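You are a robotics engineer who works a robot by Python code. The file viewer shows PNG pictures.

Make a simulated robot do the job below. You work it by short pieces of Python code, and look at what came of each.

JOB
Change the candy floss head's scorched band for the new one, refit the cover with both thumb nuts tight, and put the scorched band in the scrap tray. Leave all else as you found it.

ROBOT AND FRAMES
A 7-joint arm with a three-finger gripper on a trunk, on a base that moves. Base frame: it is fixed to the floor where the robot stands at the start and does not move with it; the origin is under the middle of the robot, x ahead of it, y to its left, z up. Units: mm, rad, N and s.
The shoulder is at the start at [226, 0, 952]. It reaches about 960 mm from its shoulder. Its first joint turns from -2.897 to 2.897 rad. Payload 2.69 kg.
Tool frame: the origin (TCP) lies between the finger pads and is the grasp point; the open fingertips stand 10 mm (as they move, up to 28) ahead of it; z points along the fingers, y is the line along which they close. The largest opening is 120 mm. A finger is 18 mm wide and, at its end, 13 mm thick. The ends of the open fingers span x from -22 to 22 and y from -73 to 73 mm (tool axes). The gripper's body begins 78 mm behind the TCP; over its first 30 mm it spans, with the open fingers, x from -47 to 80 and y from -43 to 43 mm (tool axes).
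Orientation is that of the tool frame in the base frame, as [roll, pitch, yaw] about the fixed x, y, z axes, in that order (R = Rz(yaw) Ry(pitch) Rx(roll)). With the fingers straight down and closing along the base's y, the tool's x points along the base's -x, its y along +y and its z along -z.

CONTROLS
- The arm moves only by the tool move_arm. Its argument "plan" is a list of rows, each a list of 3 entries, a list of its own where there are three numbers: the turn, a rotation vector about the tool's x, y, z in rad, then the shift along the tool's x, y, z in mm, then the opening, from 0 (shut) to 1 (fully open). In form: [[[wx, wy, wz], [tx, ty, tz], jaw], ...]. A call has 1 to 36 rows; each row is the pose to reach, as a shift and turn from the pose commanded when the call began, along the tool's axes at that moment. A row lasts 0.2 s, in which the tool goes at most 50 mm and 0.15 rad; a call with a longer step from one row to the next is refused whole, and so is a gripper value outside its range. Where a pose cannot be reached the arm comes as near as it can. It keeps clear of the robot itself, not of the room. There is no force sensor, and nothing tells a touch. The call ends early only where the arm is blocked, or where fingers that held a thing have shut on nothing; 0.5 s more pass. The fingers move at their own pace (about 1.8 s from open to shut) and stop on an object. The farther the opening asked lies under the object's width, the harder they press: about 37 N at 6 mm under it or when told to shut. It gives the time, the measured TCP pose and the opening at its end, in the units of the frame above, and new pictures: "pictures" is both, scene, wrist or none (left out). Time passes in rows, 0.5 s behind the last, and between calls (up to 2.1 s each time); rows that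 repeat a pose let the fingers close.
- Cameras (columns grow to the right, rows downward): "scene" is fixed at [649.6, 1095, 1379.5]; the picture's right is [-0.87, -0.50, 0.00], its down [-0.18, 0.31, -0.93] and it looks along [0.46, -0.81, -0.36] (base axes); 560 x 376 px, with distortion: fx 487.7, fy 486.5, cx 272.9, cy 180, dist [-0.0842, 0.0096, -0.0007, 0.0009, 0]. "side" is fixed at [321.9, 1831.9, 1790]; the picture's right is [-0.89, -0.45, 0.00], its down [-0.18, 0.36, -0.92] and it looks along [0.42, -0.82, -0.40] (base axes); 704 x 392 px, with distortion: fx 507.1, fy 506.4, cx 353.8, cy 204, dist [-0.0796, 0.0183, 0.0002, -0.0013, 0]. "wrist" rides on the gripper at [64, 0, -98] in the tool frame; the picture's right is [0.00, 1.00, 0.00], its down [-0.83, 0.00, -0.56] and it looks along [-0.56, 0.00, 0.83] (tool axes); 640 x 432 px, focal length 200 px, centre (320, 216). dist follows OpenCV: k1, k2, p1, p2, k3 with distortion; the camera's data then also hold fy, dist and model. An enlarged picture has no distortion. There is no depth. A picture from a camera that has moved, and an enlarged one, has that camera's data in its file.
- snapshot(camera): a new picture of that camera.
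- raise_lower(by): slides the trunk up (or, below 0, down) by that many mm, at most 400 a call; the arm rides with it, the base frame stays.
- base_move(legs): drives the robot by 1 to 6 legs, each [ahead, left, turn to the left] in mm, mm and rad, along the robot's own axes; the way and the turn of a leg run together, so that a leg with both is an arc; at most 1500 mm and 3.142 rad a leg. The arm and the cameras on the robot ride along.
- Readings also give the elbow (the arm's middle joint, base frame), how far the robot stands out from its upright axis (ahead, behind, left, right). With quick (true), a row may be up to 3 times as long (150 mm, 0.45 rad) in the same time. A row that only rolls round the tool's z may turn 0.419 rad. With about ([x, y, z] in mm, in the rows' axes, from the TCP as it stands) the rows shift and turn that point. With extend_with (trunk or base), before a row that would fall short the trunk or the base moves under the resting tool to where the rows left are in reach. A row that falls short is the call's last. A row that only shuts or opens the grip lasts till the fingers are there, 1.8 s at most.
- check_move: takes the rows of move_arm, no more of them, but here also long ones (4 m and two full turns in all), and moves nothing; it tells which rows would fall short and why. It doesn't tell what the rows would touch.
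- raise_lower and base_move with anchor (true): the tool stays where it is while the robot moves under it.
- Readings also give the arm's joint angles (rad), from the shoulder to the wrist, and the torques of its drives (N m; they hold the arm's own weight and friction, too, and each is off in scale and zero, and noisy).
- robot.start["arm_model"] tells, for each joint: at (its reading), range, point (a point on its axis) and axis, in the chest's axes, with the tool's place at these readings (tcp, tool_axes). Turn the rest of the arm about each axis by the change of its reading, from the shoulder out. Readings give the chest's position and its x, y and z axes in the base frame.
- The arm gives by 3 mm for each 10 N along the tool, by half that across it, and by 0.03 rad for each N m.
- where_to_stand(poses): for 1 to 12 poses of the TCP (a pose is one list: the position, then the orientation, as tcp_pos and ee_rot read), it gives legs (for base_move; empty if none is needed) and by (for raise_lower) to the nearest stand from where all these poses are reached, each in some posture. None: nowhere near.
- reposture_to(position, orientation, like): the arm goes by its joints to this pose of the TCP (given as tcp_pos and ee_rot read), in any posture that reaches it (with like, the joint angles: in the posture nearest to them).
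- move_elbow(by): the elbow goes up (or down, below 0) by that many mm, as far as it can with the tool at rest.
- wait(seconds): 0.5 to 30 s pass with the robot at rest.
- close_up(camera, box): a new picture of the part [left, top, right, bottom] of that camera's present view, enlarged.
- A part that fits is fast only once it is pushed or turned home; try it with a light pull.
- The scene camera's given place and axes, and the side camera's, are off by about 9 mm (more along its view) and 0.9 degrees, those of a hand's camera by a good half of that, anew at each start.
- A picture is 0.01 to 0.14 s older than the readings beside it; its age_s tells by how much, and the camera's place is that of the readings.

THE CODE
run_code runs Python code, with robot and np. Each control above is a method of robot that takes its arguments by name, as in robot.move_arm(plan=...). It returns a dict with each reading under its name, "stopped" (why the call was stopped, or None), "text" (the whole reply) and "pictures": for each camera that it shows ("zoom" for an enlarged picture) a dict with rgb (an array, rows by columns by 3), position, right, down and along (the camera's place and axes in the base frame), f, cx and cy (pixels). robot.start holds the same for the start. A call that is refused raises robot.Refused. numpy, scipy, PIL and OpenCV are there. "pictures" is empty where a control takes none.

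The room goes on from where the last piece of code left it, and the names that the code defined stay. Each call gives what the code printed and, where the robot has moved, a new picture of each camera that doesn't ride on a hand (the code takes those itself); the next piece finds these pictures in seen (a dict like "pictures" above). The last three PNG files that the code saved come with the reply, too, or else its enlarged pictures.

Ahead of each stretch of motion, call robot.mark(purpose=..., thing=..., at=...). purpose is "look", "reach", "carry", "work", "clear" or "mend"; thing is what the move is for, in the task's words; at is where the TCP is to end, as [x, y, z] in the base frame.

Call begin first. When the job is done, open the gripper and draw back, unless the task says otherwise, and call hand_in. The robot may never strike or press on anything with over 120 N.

Request:
begin()

```text
The code runs in /workdir/runs/start0.
time_s: 0.0
tcp_pos: [565.1, 99.8, 1107.2]
ee_rot: [-3.141, 0.001, -3.141]
width: 120.0
joint angles: [0.822, 2.152, -0.923, 1.705, -0.827, 2.011, -1.885]
joint torques: [-1.85, 7.98, 9.54, -6.13, 0.09, -0.01, -0.06]
elbow: [443.0, -191.5, 1169.2]
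trunk travel left (down, up): [-529.0, 85.0]
robot x, y, heading: [-0.3, -3.7, -0.004]
stands out: [612.0, 306.0, 306.0, 306.0]
chest position: [124.8, -0.2, 952.0]
chest axes: [[1.0, 0.0, 0.0], [0.0, 1.0, 0.0], [0.0, 0.0, 1.0]]
at 0 s; pictures: scene, side
```

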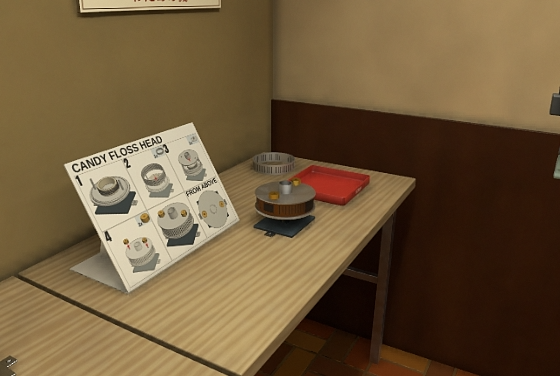

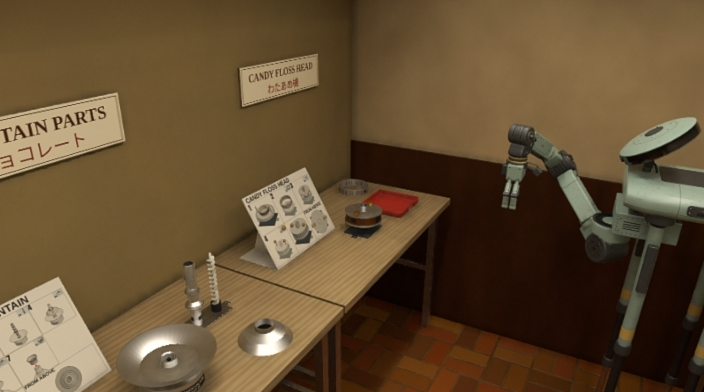

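```python
from PIL import Image
import json
print({k:(v if k!='pictures' else list(v)) for k,v in robot.start.items()})
def sv(r,name,key='zoom'):
    p=r['pictures'][key]; Image.fromarray(p['rgb']).save(name); return p
r=robot.close_up(camera='scene',box=[60,115,250,300]);p1=sv(r,'a.png')
print(r['text']); print({k:v for k,v in p1.items() if k!='rgb'},p1['rgb'].shape)
r=robot.close_up(camera='scene',box=[240,140,380,245]);p2=sv(r,'b.png')
r=robot.close_up(camera='side',box=[325,170,430,245]);p3=sv(r,'c.png')
```

```text
{'stopped': None, 'text': 'time_s: 0.0\ntcp_pos: [565.1, 99.8, 1107.2]\nee_rot: [-3.141, 0.001, -3.141]\nwidth: 120.0\njoint angles: [0.822, 2.152, -0.923, 1.705, -0.827, 2.011, -1.885]\njoint torques: [-1.85, 7.98, 9.54, -6.13, 0.09, -0.01, -0.06]\nelbow: [443.0, -191.5, 1169.2]\ntrunk travel left (down, up): [-529.0, 85.0]\nrobot x, y, heading: [-0.3, -3.7, -0.004]\nstands out: [612.0, 306.0, 306.0, 306.0]\nchest position: [124.8, -0.2, 952.0]\nchest axes: [[1.0, 0.0, 0.0], [0.0, 1.0, 0.0], [0.0, 0.0, 1.0]]', 'time_s': 0.0, 'tcp_pos': [565.1, 99.8, 1107.2], 'ee_rot': [-3.141, 0.001, -3.141], 'width': 120.0, 'joint angles': [0.822, 2.152, -0.923, 1.705, -0.827, 2.011, -1.885], 'joint torques': [-1.85, 7.98, 9.54, -6.13, 0.09, -0.01, -0.06], 'elbow': [443.0, -191.5, 1169.2], 'trunk travel left (down, up)': [-529.0, 85.0], 'robot x, y, heading': [-0.3, -3.7, -0.004], 'stands out': [612.0, 306.0, 306.0, 306.0], 'chest position': [124.8, -0.2, 952.0], 'chest axes': [[1.0, 0.0, 0.0], [0.0, 1.0, 0.0], [0.0, 0.0, 1.0]], 'pictures': ['scene', 'wrist', 'side'], 'arm_model': {'at': [0.8224, 2.15286, -0.92258, 1.70554, -0.82746, 2.00992, -1.88426], 'range': [[-2.86234, 2.86234], [-1.15192, 2.16421], [-2.56563, 2.56563], [0.03491, 2.56563], [-2.86234, 2.86234], [-2.00713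, 2.00713], [-3.00197, 3.00197]], 'point': [[100.0, 0.0, 100.0], [100.0, 0.0, 0.0], [161.4, -66.1, 59.4], [317.3, -192.7, 215.7], [371.0, -111.2, 286.4], [439.2, 99.5, 390.6], [439.2, 99.6, 320.6]], 'axis': [[0.0, 0.0, -1.0], [-0.7328, -0.6804, 0.0], [0.5684, -0.6121, 0.5497], [-0.7406, -0.0896, 0.6659], [0.2788, 0.8607, 0.4259], [-0.9513, 0.3083, -0.0003], [0.0005, 0.0007, -1.0]], 'slides': [False, False, False, False, False, False, False], 'tcp': [439.3, 99.7, 155.2], 'tool_axes': [[-1.0, -0.0001, -0.0005], [-0.0001, 1.0, 0.0007], [0.0005, 0.0007, -1.0]]}}
1.98 times; it has an f, cx and cy of its own
{'position': array([ 649.6, 1095. , 1379.5]), 'right': array([-0.8688, -0.4951,  0.    ]), 'down': array([-0.1772,  0.3109, -0.9338]), 'along': array([ 0.4623, -0.8113, -0.3579]), 'f': 966.4, 'cx': 518.5, 'cy': 131.2, 'age_s': 0.113} (375, 560, 3)
at 0 s; pictures: a.png, b.png, c.png
```

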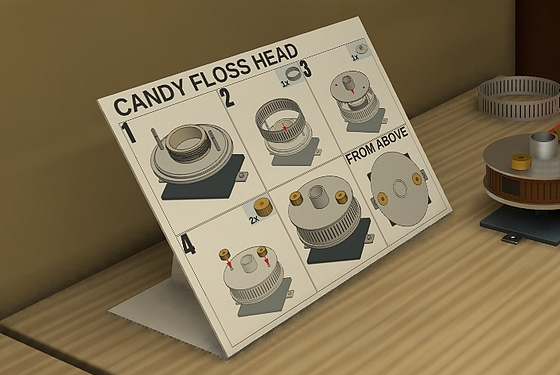

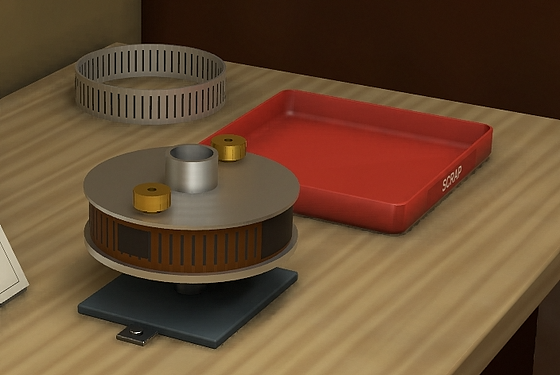

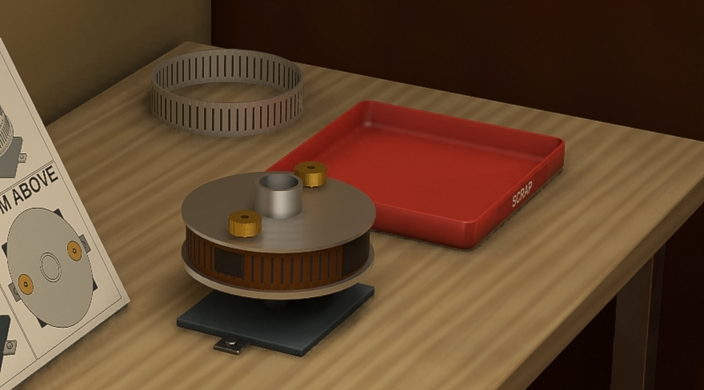

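```python
def zoom(cam,box,name=None,scale=1):
    r=robot.close_up(camera=cam,box=box);p=r['pictures']['zoom']
    if name:
        im=Image.fromarray(p['rgb'])
        if scale!=1: im=im.resize((int(im.width*scale),int(im.height*scale)),Image.LANCZOS)
        im.save(name)
    return p
zoom('scene',[75,150,175,220],'a.png',2)
zoom('scene',[105,195,215,280],'b.png',2)
zoom('scene',[150,130,240,235],'c.png',2)
```

```text
at 0 s; pictures: a.png, b.png, c.png
```

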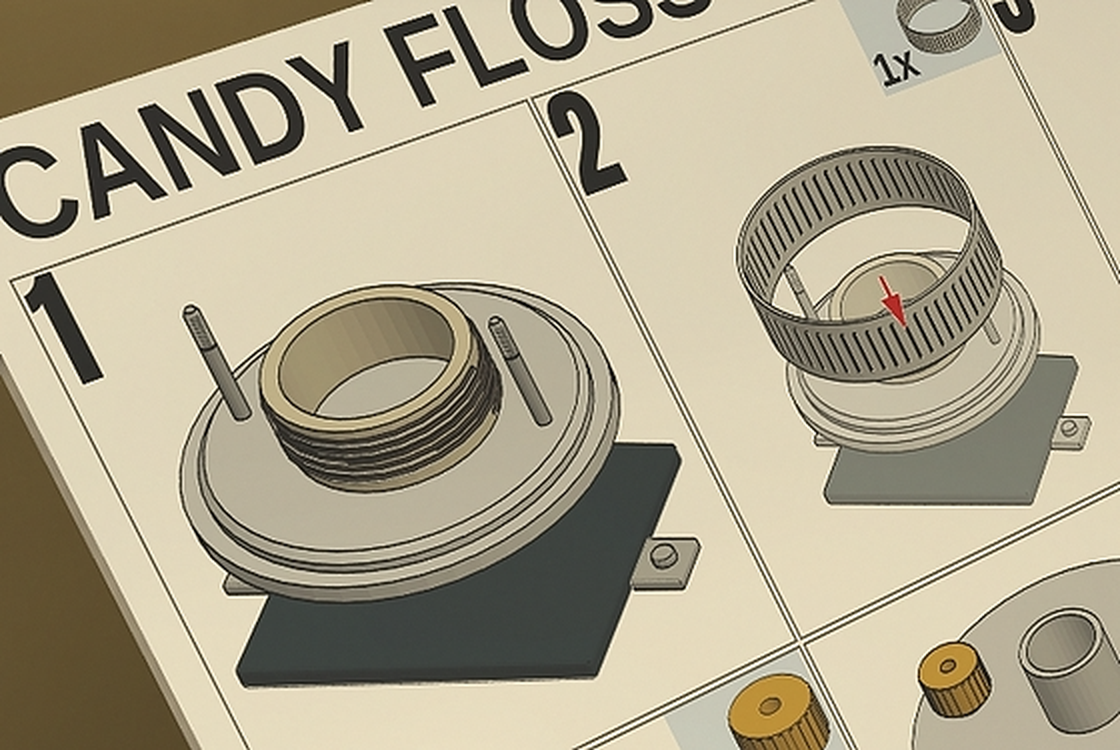

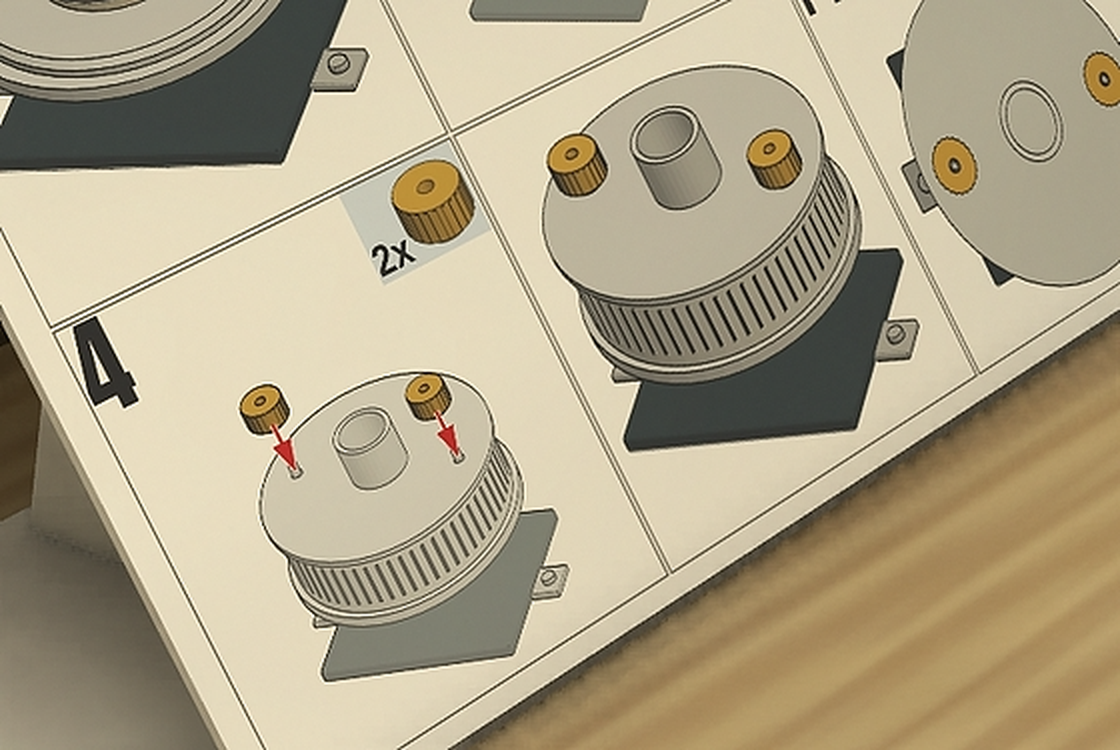

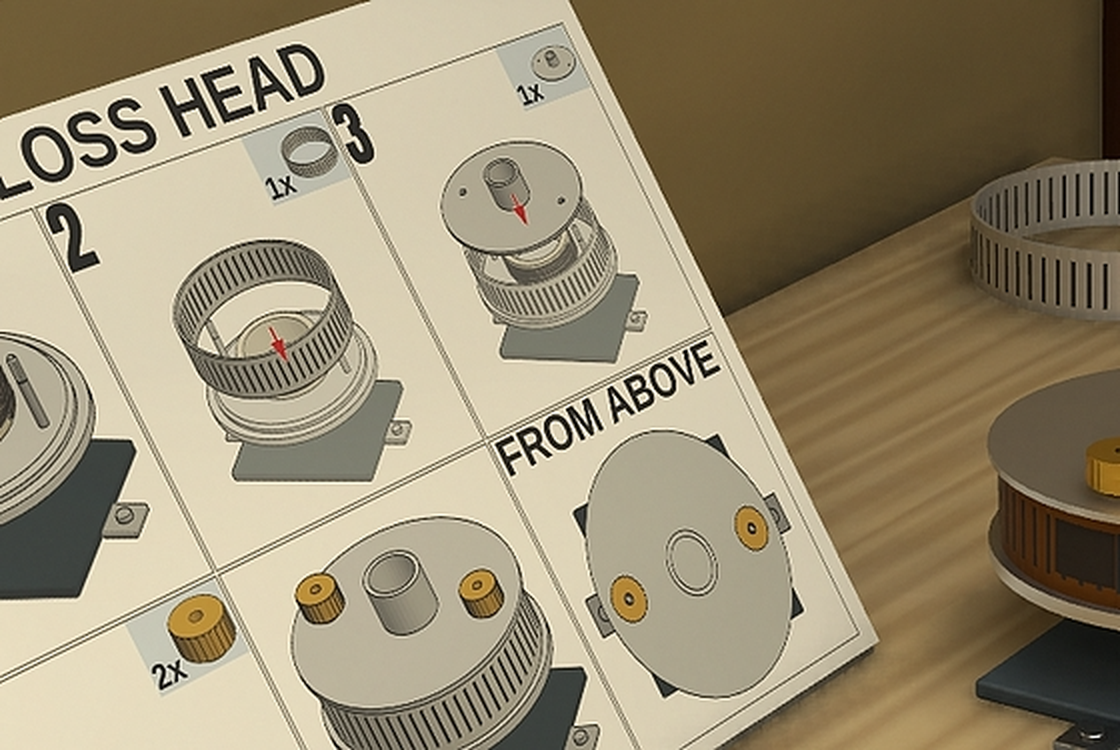

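```python
r=robot.snapshot(camera='wrist');w0=r['pictures']['wrist'];Image.fromarray(w0['rgb']).save('a.png');print({k:v for k,v in w0.items() if k!='rgb'})
hs=zoom('scene',[240,175,330,240],'b.png',2)
hd=zoom('side',[305,180,425,245],'c.png',2)
for p in (hs,hd):print({k:v for k,v in p.items() if k!='rgb'},p['rgb'].shape)
```

```text
{'position': array([ 500.6,   97.5, 1206.6]), 'right': array([-0.0046,  1.    ,  0.0011]), 'down': array([0.8309, 0.0032, 0.5565]), 'along': array([ 0.5565,  0.0035, -0.8308]), 'f': 199.9, 'cx': 320.0, 'cy': 216.0, 'age_s': 0.101}
{'position': array([ 649.6, 1095. , 1379.5]), 'right': array([-0.8688, -0.4951,  0.    ]), 'down': array([-0.1772,  0.3109, -0.9338]), 'along': array([ 0.4623, -0.8113, -0.3579]), 'f': 2804.2, 'cx': 210.3, 'cy': 28.8, 'age_s': 0.113} (375, 560, 3)
{'position': array([ 321.9, 1831.9, 1790. ]), 'right': array([-0.8915, -0.453 ,  0.    ]), 'down': array([-0.1808,  0.3558, -0.9169]), 'along': array([ 0.4154, -0.8174, -0.3991]), 'f': 2968.2, 'cx': 285.8, 'cy': 145.1, 'age_s': 0.109} (390, 704, 3)
at 0 s; pictures: a.png, b.png, c.png
```

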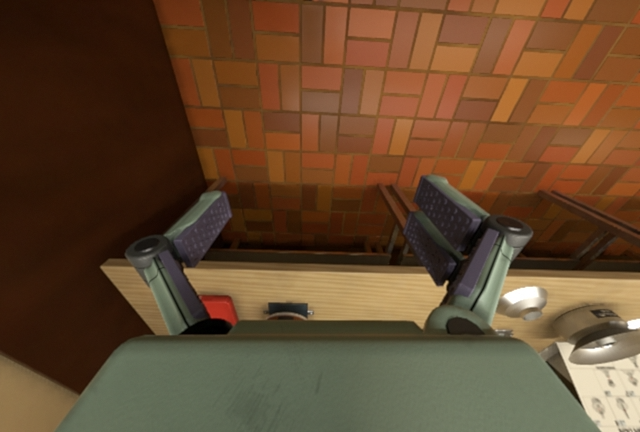

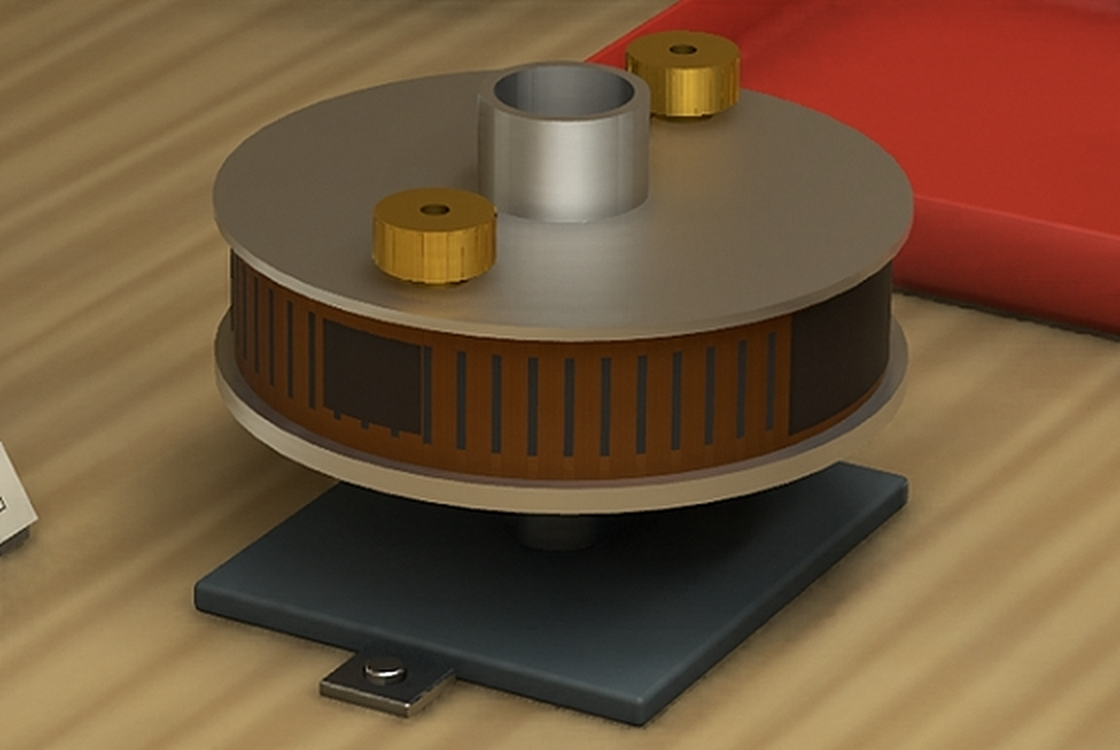

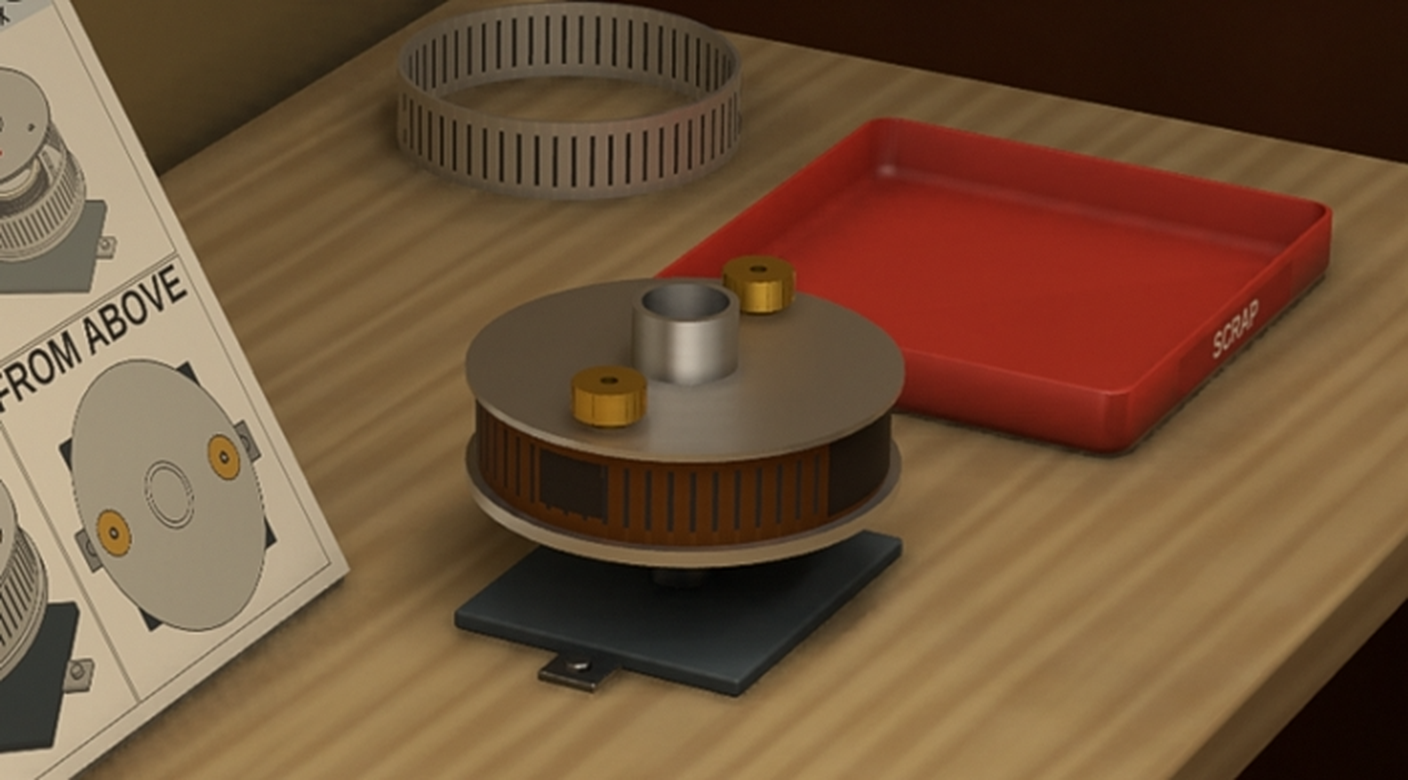

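```python
wa=zoom('wrist',[195,280,325,335],'a.png',2)
wb=zoom('wrist',[90,240,200,310],'b.png',2)
sc=zoom('scene',[240,140,430,250],'c.png',2)
for p in (wa,wb,sc):print({k:v for k,v in p.items() if k!='rgb'},p['rgb'].shape)
```

```text
{'position': array([ 500.6,   97.5, 1206.6]), 'right': array([-0.0046,  1.    ,  0.0011]), 'down': array([0.8309, 0.0032, 0.5565]), 'along': array([ 0.5565,  0.0035, -0.8308]), 'f': 984.2, 'cx': 615.4, 'cy': -234.5, 'age_s': 0.101} (432, 640, 3)
{'position': array([ 500.6,   97.5, 1206.6]), 'right': array([-0.0046,  1.    ,  0.0011]), 'down': array([0.8309, 0.0032, 0.5565]), 'along': array([ 0.5565,  0.0035, -0.8308]), 'f': 1163.2, 'cx': 1338.2, 'cy': -127.3, 'age_s': 0.101} (432, 640, 3)
{'position': array([ 649.6, 1095. , 1379.5]), 'right': array([-0.8688, -0.4951,  0.    ]), 'down': array([-0.1772,  0.3109, -0.9338]), 'along': array([ 0.4623, -0.8113, -0.3579]), 'f': 1424.9, 'cx': 96.3, 'cy': 143.0, 'age_s': 0.113} (375, 560, 3)
at 0 s; pictures: a.png, b.png, c.png
```

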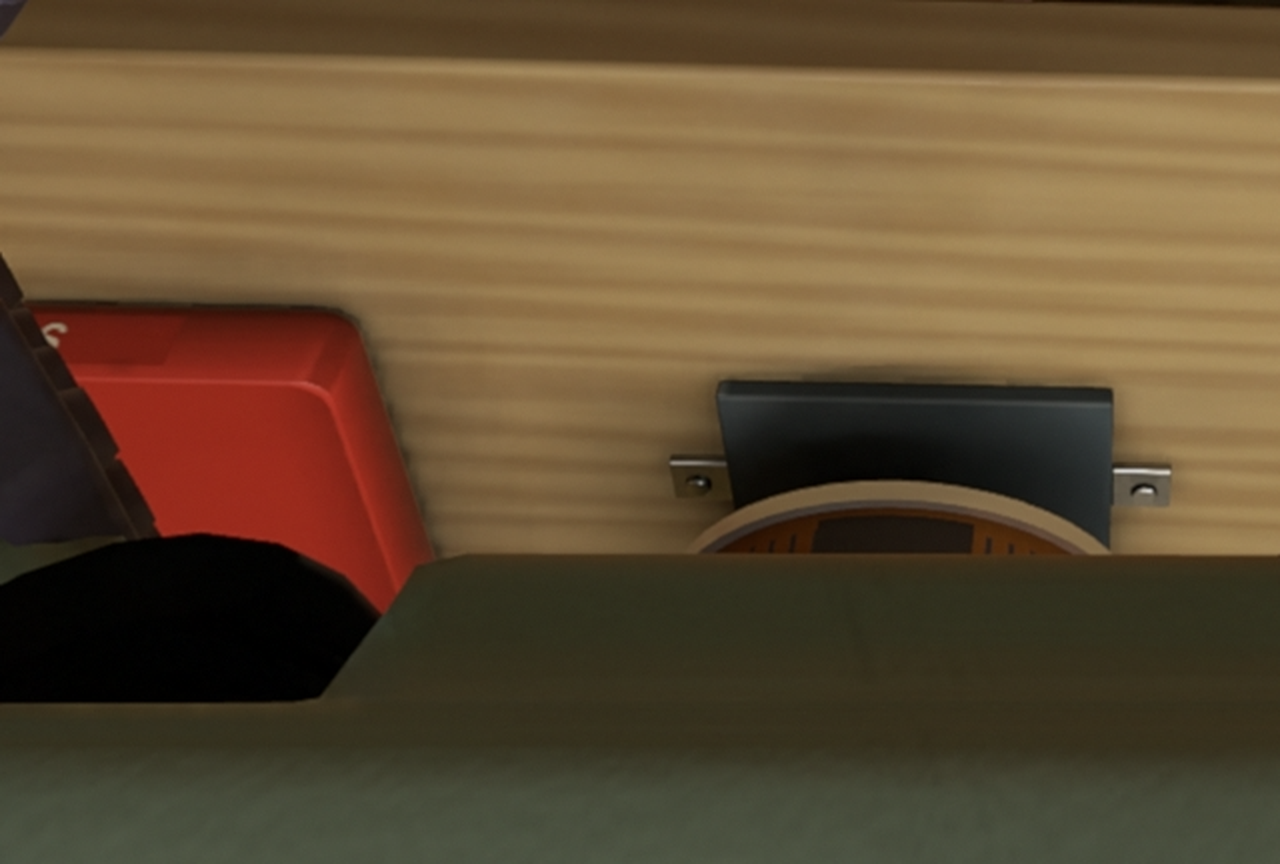

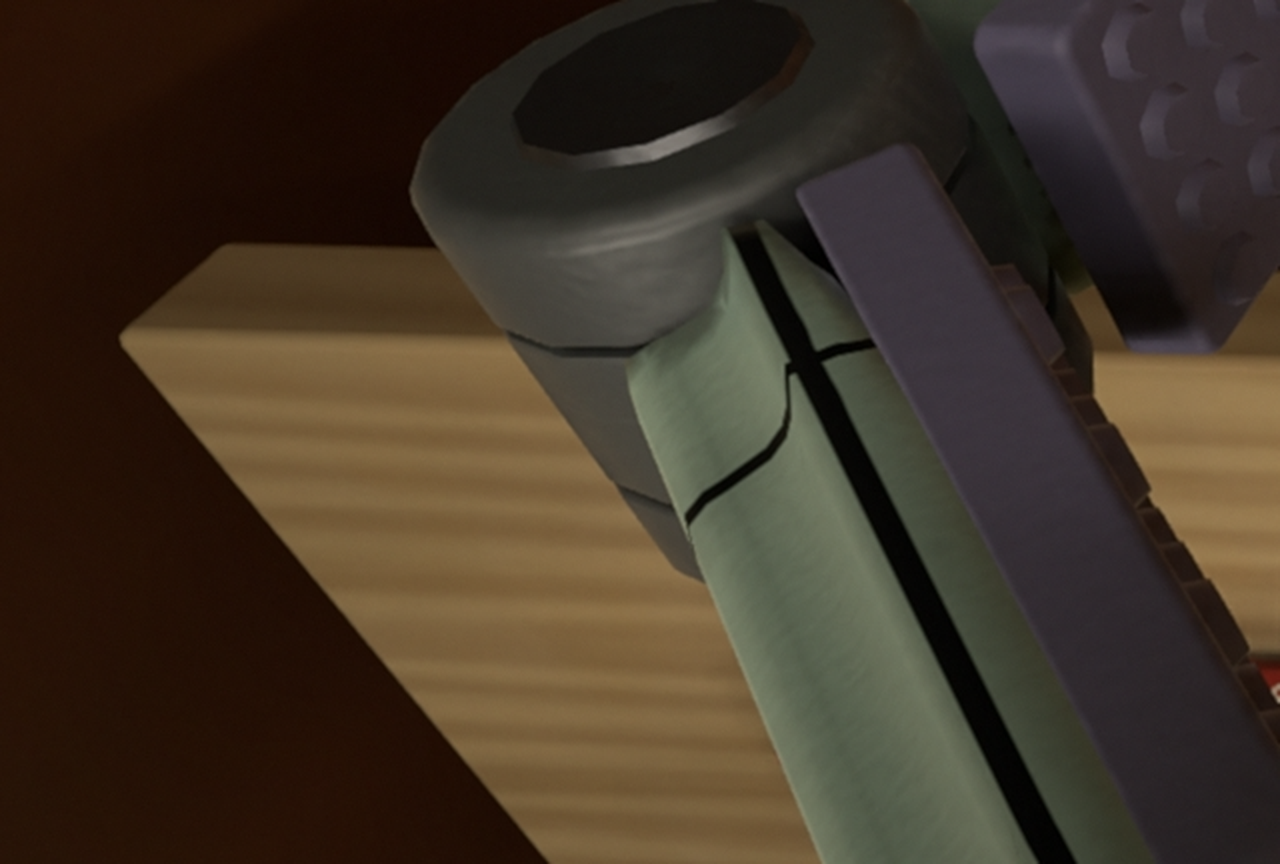

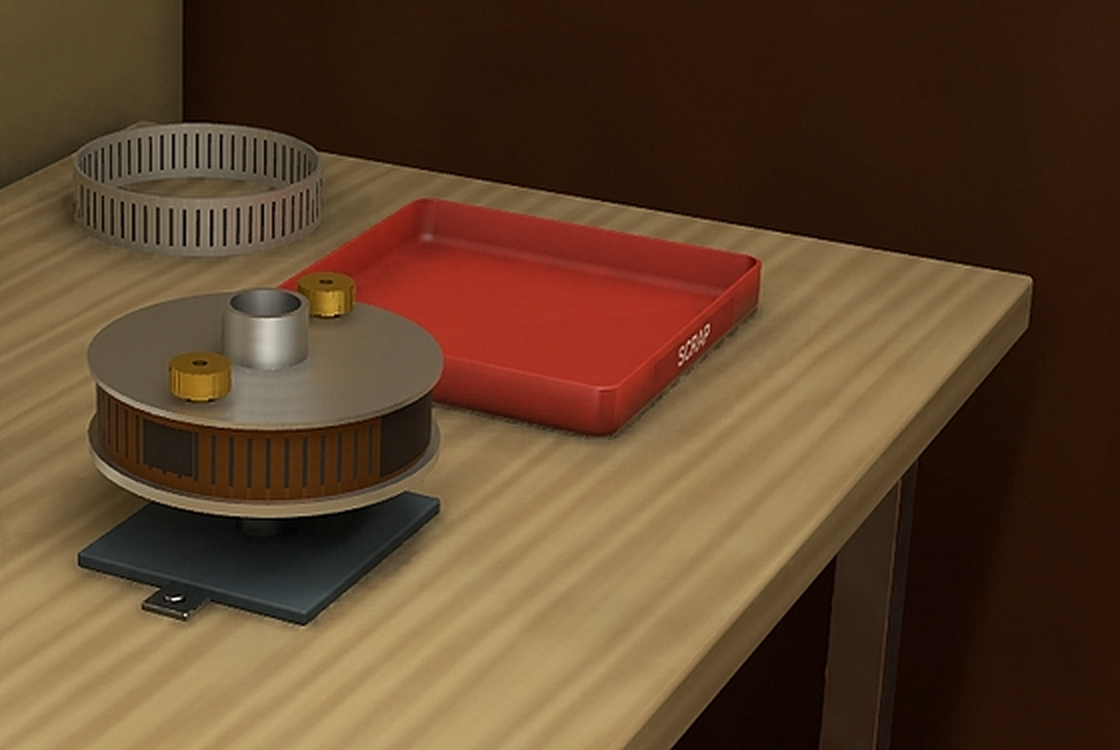

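```python
np.set_printoptions(precision=2,suppress=True)
def ray(p,u,v,s=1):
    u=u/s;v=v/s
    d=np.array(p['along'])+np.array(p['right'])*(u-p['cx'])/p['f']+np.array(p['down'])*(v-p['cy'])/p['f']
    return np.array(p['position'],float),d/np.linalg.norm(d)
def tri(*rays):
    A=np.zeros((3,3));b=np.zeros(3)
    for o,d in rays:
        M=np.eye(3)-np.outer(d,d);A+=M;b+=M@o
    x=np.linalg.solve(A,b)
    return x,[round(float(np.linalg.norm(np.cross(x-o,d))),1) for o,d in rays]
def onz(r,z):
    o,d=r;return o+d*(z-o[2])/d[2]
def proj(p,X,s=1):
    X=np.asarray(X,float)-p['position']
    z=X@p['along'];return np.stack([(X@p['right'])/z*p['f']+p['cx'],(X@p['down'])/z*p['f']+p['cy']],-1)*s
print('table corner',tri(ray(wb,122,338,2),ray(sc,1032,277,2)))
print('plate near +y',tri(ray(wa,1112,404,2),ray(hs,642,700,2),ray(hd,738,682,2)))
print('plate near -y',tri(ray(wa,718,395,2),ray(hs,908,478,2),ray(hd,902,540,2)))
print('screw',tri(ray(wa,1143,490,2),ray(hs,384,665,2),ray(hd,578,661,2)))
print('tray corner',tri(ray(wa,322,387,2),ray(sc,610,388,2),ray(hd,1122,393,2)))
print('nutA',tri(ray(hs,434,209,2),ray(hd,609,380,2)))
print('nutB',tri(ray(hs,683,49,2),ray(hd,759,269,2)))
```

```text
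table corner (array([1026.4 , -646.81,  735.49]), [1.4, 1.4])
plate near +y (array([1168.02,   59.01,  779.47]), [5.2, 11.5, 13.1])
plate near -y (array([1167.26,  -86.42,  776.1 ]), [5.6, 12.4, 14.3])
screw (array([1229.81,   69.21,  777.52]), [4.4, 12.5, 13.3])
tray corner (array([1128.82, -214.45,  796.63]), [6.5, 13.3, 15.9])
nutA (array([1063.85,  355.39, 1034.36]), [7.1, 7.1])
nutB (array([1092.07,  199.32, 1005.51]), [11.0, 11.0])
at 0 s; pictures: none, as the robot has not moved
```

```python
full=zoom('scene',[0,100,430,376],'a.png',2)
g=zoom('side',[470,115,560,215],'b.png',2)
g2=zoom('side',[490,100,704,392],'c.png',2)
for zt in (745,765):
    print('zt',zt)
    print(' band centre',onz(ray(sc,198,160,2),zt+35),onz(ray(hd,570,62,2),zt+35))
    print(' band edges',onz(ray(sc,73,160,2),zt+35),onz(ray(sc,323,160,2),zt+35))
    print(' tray',[onz(ray(sc,u,v,2),zt+28) for u,v in [(610,388),(762,258),(422,197)]])
    print(' head',onz(ray(hs,563,195,2),zt+90),onz(ray(hd,685,365,2),zt+90))
    print(' table',[onz(ray(sc,u,v,2),zt) for u,v in [(1032,277),(617,748),(145,121)]])
```

```text
zt 745
 band centre [1536.67 -468.98  780.  ] [1494.94 -474.7   780.  ]
 band edges [1608.83 -427.86  780.  ] [1464.52 -510.1   780.  ]
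 tray [array([1159.05, -257.55,  773.  ]), array([1154.75, -493.36,  773.  ]), array([1383.7 , -493.24,  773.  ])]
 head [1272.92  -72.22  835.  ] [1243.04  -78.71  835.  ]
 table [array([1019.55, -617.69,  745.  ]), array([1028.58,   55.16,  745.  ]), array([1666.76, -619.57,  745.  ])]
zt 765
 band centre [1507.08 -416.81  800.  ] [1471.72 -429.02  800.  ]
 band edges [1576.83 -377.06  800.  ] [1437.33 -456.55  800.  ]
 tray [array([1142.26, -212.95,  793.  ]), array([1138.09, -440.99,  793.  ]), array([1359.49, -440.87,  793.  ])]
 head [1250.03  -29.35  855.  ] [1223.75  -38.7   855.  ]
 table [array([1007.89, -563.71,  765.  ]), array([1016.63,   87.94,  765.  ]), array([1634.69, -565.52,  765.  ])]
at 0 s; pictures: a.png, b.png, c.png
```

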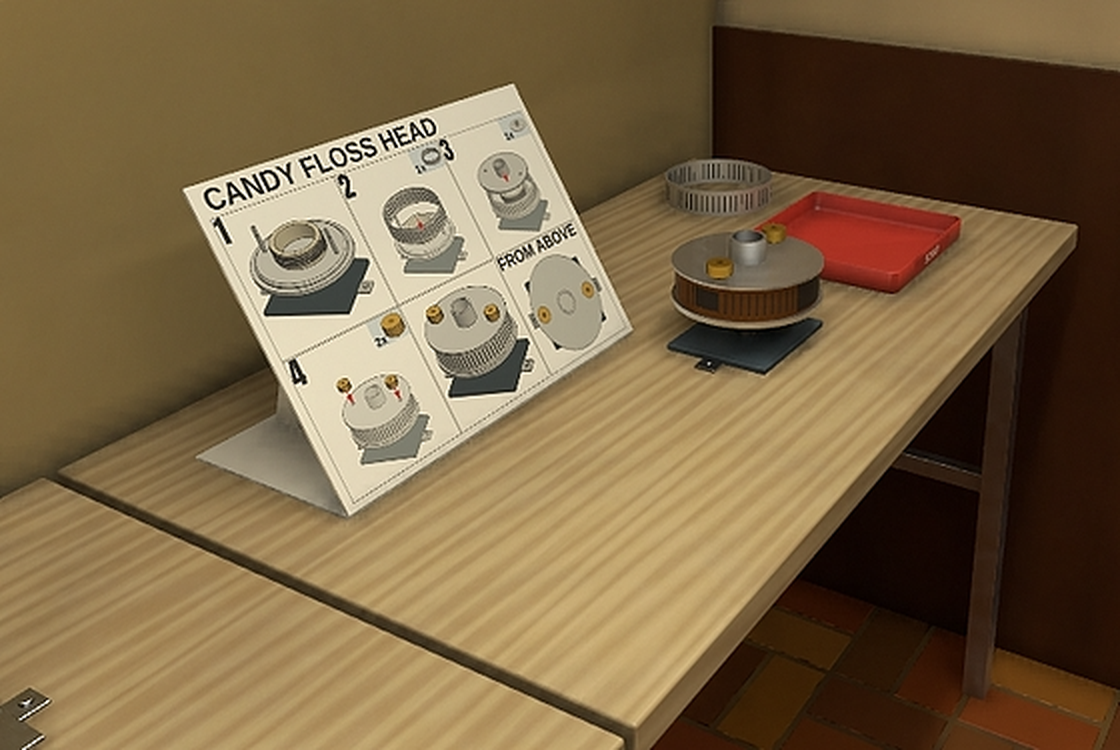

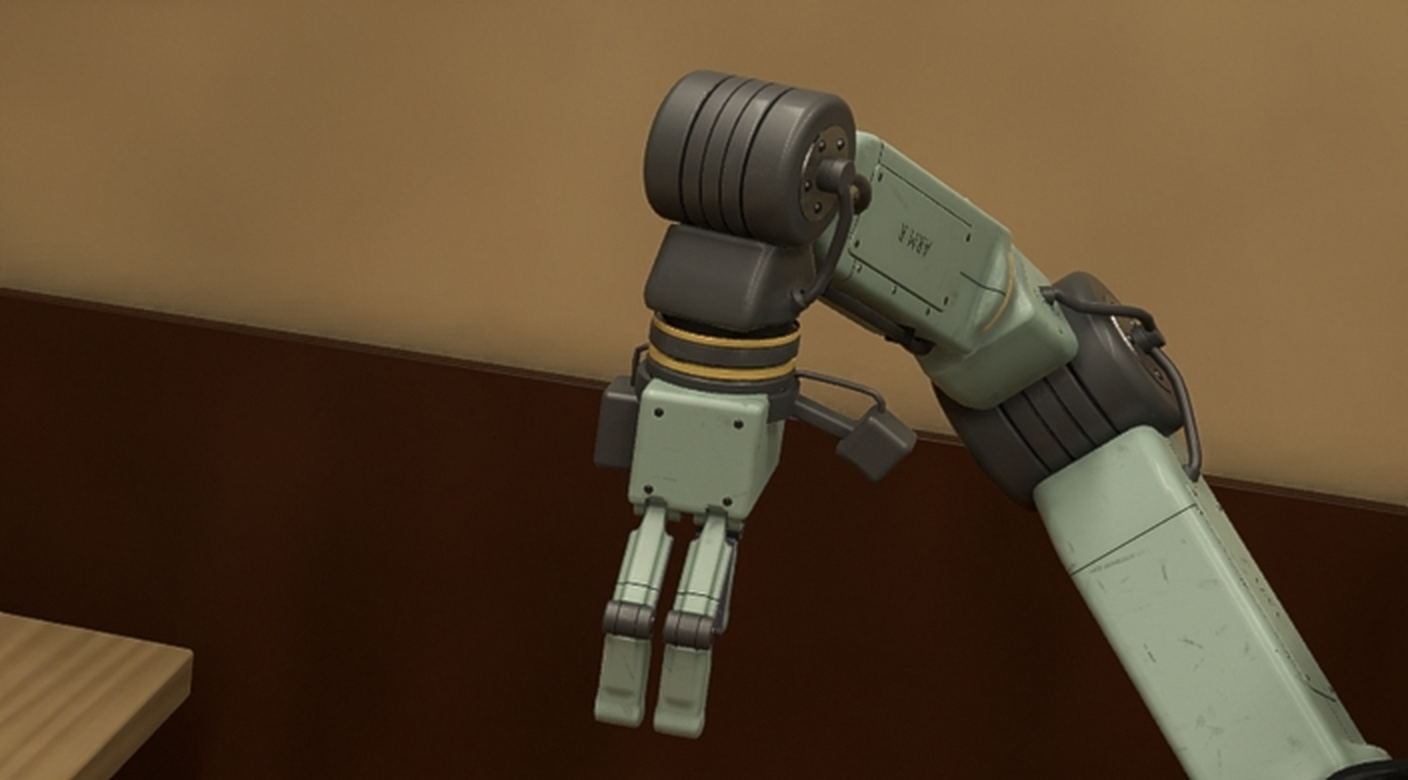

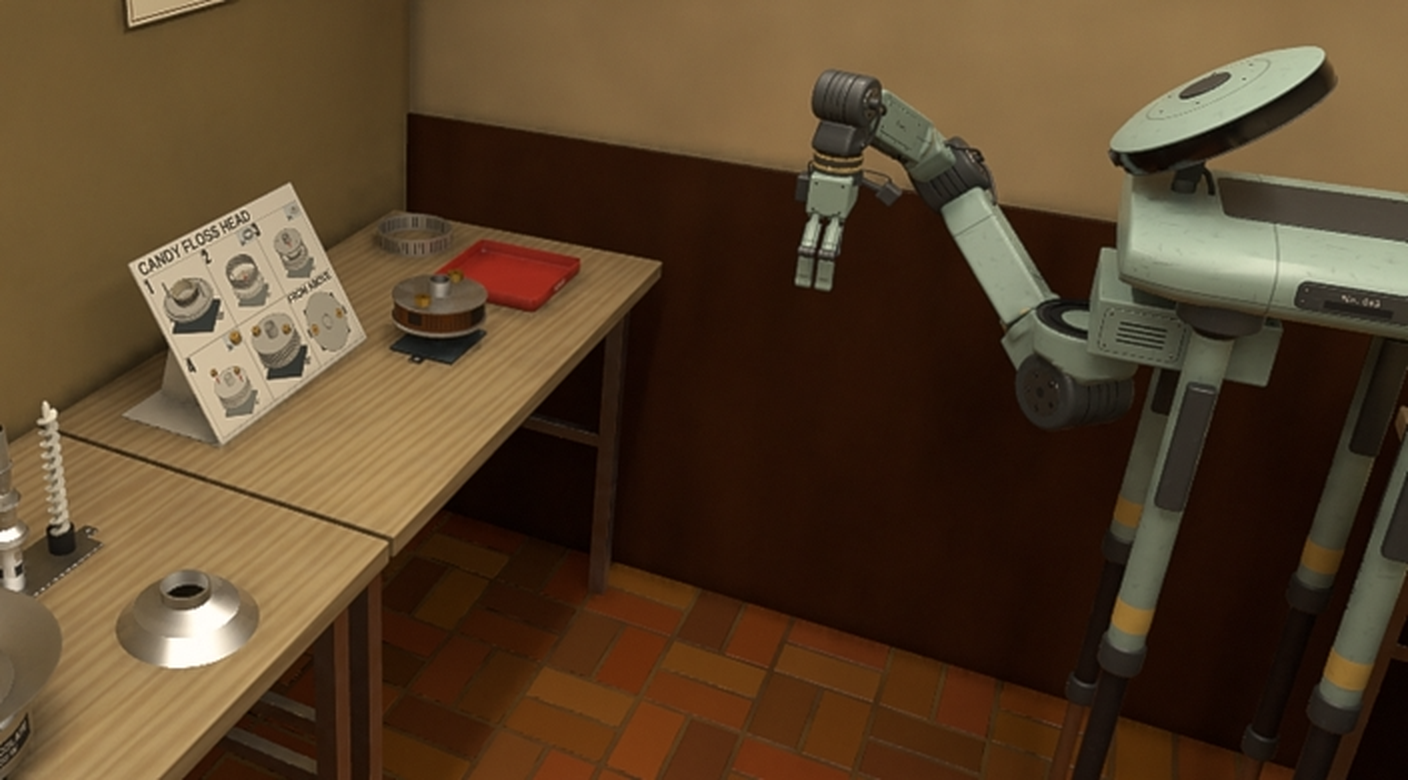

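```python
from scipy.spatial.transform import Rotation as Rot
from scipy.optimize import least_squares
import cv2
pi=np.pi
poses=[[1230,40,880,pi,0,pi],[1230,-75,880,pi,0,pi],[1420,-410,800,pi,0,pi/2],[1420,-410,950,pi,0,pi/2],[1170,-330,810,pi,0,pi/2],[1150,200,800,pi,0,pi],[1090,0,790,pi,0,pi]]
print(robot.where_to_stand(poses=poses)['text'])
print([onz(ray(full,u,v,2),760) for u,v in [(632,331),(349,517)]])
```

```text
legs: [[675.0, -225.0, 0.0]]
by: 0.0
[array([1371.4 ,   26.29,  760.  ]), array([1380.64,  462.26,  760.  ])]
at 0 s; pictures: scene, side
```

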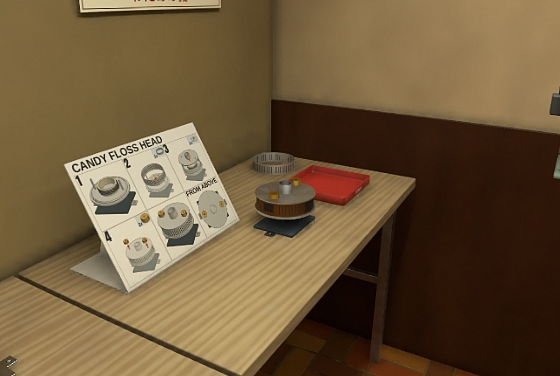

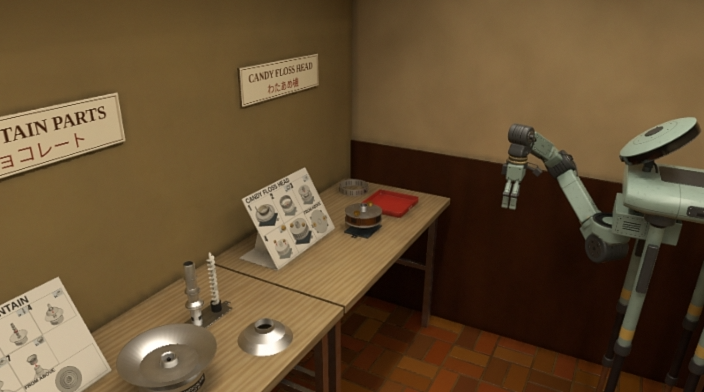

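```python
def Rdown(yaw): return Rot.from_euler('xyz',[pi,0,yaw]).as_matrix()
cmdP=np.array([565.1,99.8,1107.2]);cmdR=Rdown(pi)
def rel(P,R,j):
    return [Rot.from_matrix(cmdR.T@R).as_rotvec().tolist(),(cmdR.T@(np.asarray(P,float)-cmdP)).tolist(),float(j)]
for off in ([600,-170,0],[630,-190,0]):
    off=np.array(off)
    seq=[([1230,40,885],pi),([1230,-75,885],pi),([1090,20,790],pi),([1150,200,800],pi),([1150,-20,860],pi/2),([1170,-330,810],pi/2),([1430,-410,900],pi/2),([1430,-410,790],pi/2)]
    r=robot.check_move(plan=[rel(np.array(p)-off,Rdown(y),1) for p,y in seq]);print(r['text'])
AM=robot.start['arm_model']
def fk(q):
    R=np.eye(3);t=np.zeros(3);pts=[]
    for i in range(7):
        a=np.array(AM['axis'][i]);a=a/np.linalg.norm(a);p=np.array(AM['point'][i])
        pts.append(R@p+t)
        Ri=Rot.from_rotvec(a*(q[i]-AM['at'][i])).as_matrix()
        t=R@(p-Ri@p)+t;R=R@Ri
    return R@np.array(AM['tcp'])+t,R@np.array(AM['tool_axes']).T,pts
P_=np.array(AM['point']);print(np.linalg.norm(P_[3]-P_[1]),np.linalg.norm(P_[5]-P_[3]))
```

```text
every row is in reach
every row is in reach
361.7721244098279 361.7049349953633
at 0 s; pictures: scene, side
```

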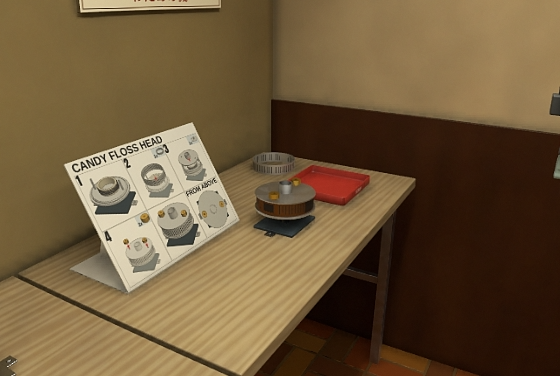

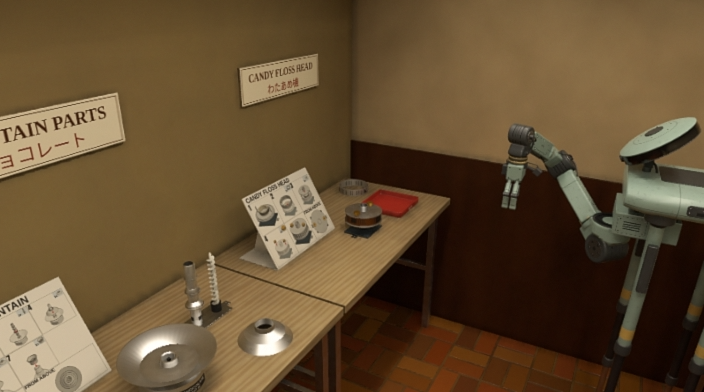

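```python
robot.mark(purpose='reach',thing='candy floss head, first thumb nut',at=[1165,-70,1107])
r=robot.base_move(legs=[[600,-170,0]]);print(r['text']);last=r
def snap(name=None,s=2):
    p=robot.snapshot(camera='wrist')['pictures']['wrist']
    if name: Image.fromarray(p['rgb']).resize((int(640*s),int(432*s)),Image.LANCZOS).save(name)
    return p
w1=snap('a.png');print({k:v for k,v in w1.items() if k!='rgb'})
```

```text
time_s: 3.6
tcp_pos: [1151.8, -62.3, 1107.0]
ee_rot: [-3.141, 0.001, -3.132]
width: 120.0
joint angles: [0.822, 2.152, -0.923, 1.705, -0.827, 2.011, -1.885]
joint torques: [-1.79, 8.11, 9.73, -6.22, 0.0, 0.02, -0.1]
elbow: [1033.2, -357.0, 1165.6]
trunk travel left (down, up): [-529.0, 85.0]
robot x, y, heading: [588.0, -172.2, 0.016]
stands out: [612.0, 306.0, 306.0, 306.0]
chest position: [713.4, -167.3, 951.9]
chest axes: [[0.9999, 0.0108, -0.0002], [-0.0108, 0.9999, 0.0], [0.0002, 0.0, 1.0]]
{'position': array([1087.5,  -64.6, 1206.7]), 'right': array([-0.02,  1.  ,  0.  ]), 'down': array([0.83, 0.01, 0.56]), 'along': array([ 0.56,  0.01, -0.83]), 'f': 199.9, 'cx': 320.0, 'cy': 216.0, 'age_s': 0.116}
at 4 s; pictures: scene, side, a.png
```

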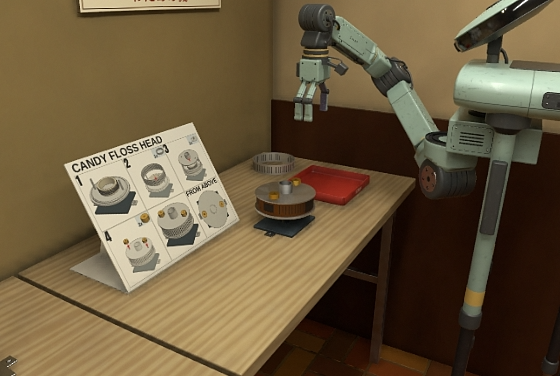

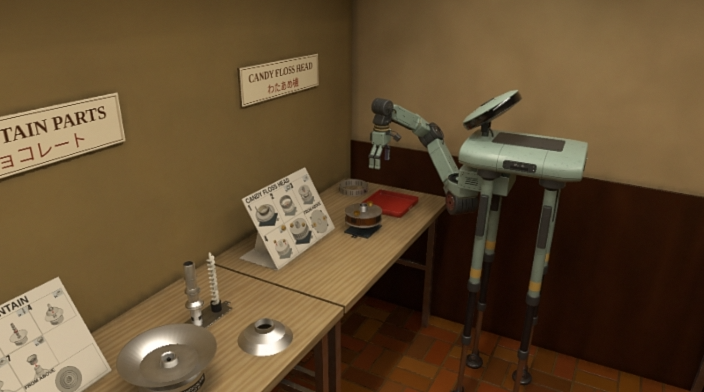

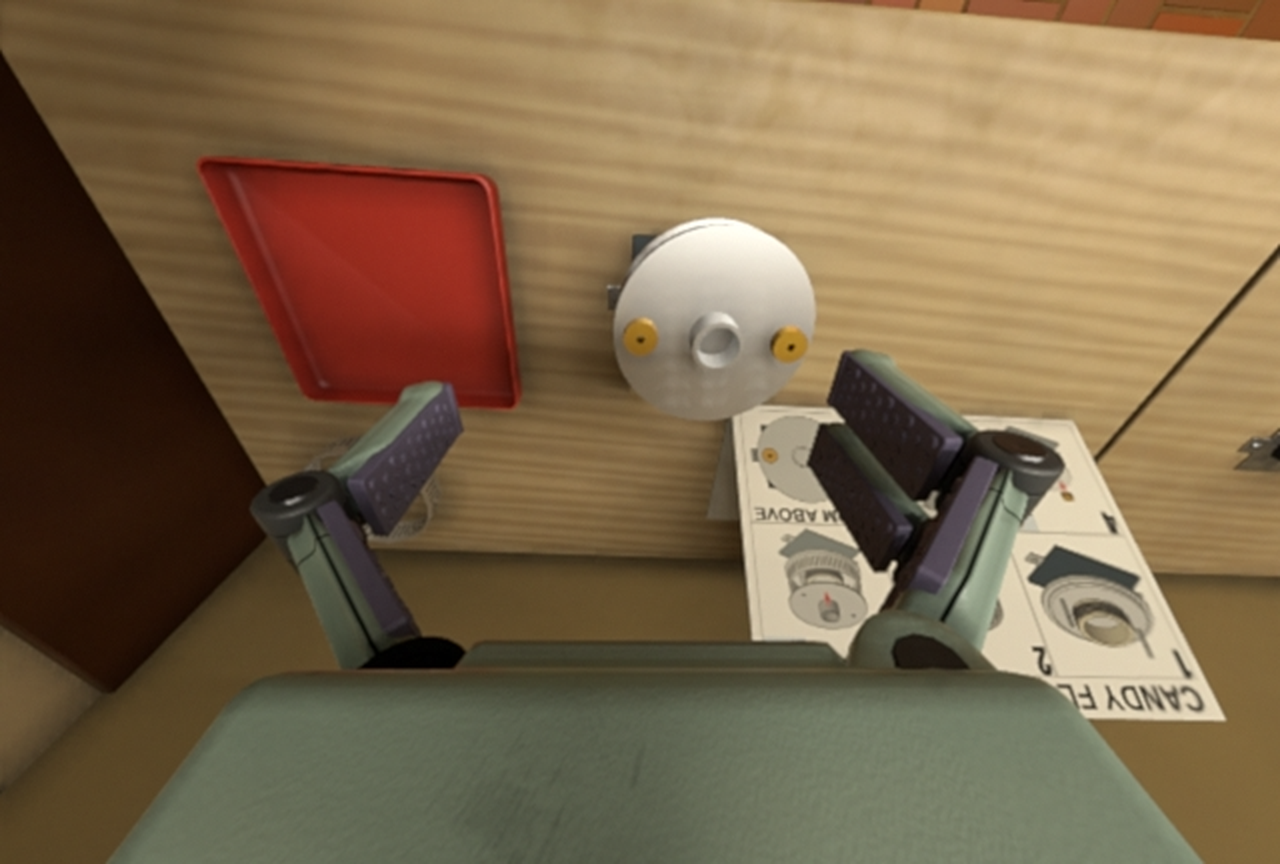

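```python
np.set_printoptions(precision=4,suppress=True)
z1=zoom('wrist',[275,103,440,215],'a.png',2)
z1b=zoom('wrist',[304,134,411,206],'b.png',2)
zc=zoom('wrist',[490,265,610,345],'c.png',2)
print({k:v for k,v in z1b.items() if k!='rgb'})
```

```text
{'position': array([1087.5,  -64.6, 1206.7]), 'right': array([-0.0167,  0.9999,  0.0013]), 'down': array([0.8316, 0.0131, 0.5552]), 'along': array([ 0.5551,  0.0104, -0.8317]), 'f': 1195.8, 'cx': 95.7, 'cy': 491.1, 'age_s': 0.116}
at 4 s; pictures: a.png, b.png, c.png
```

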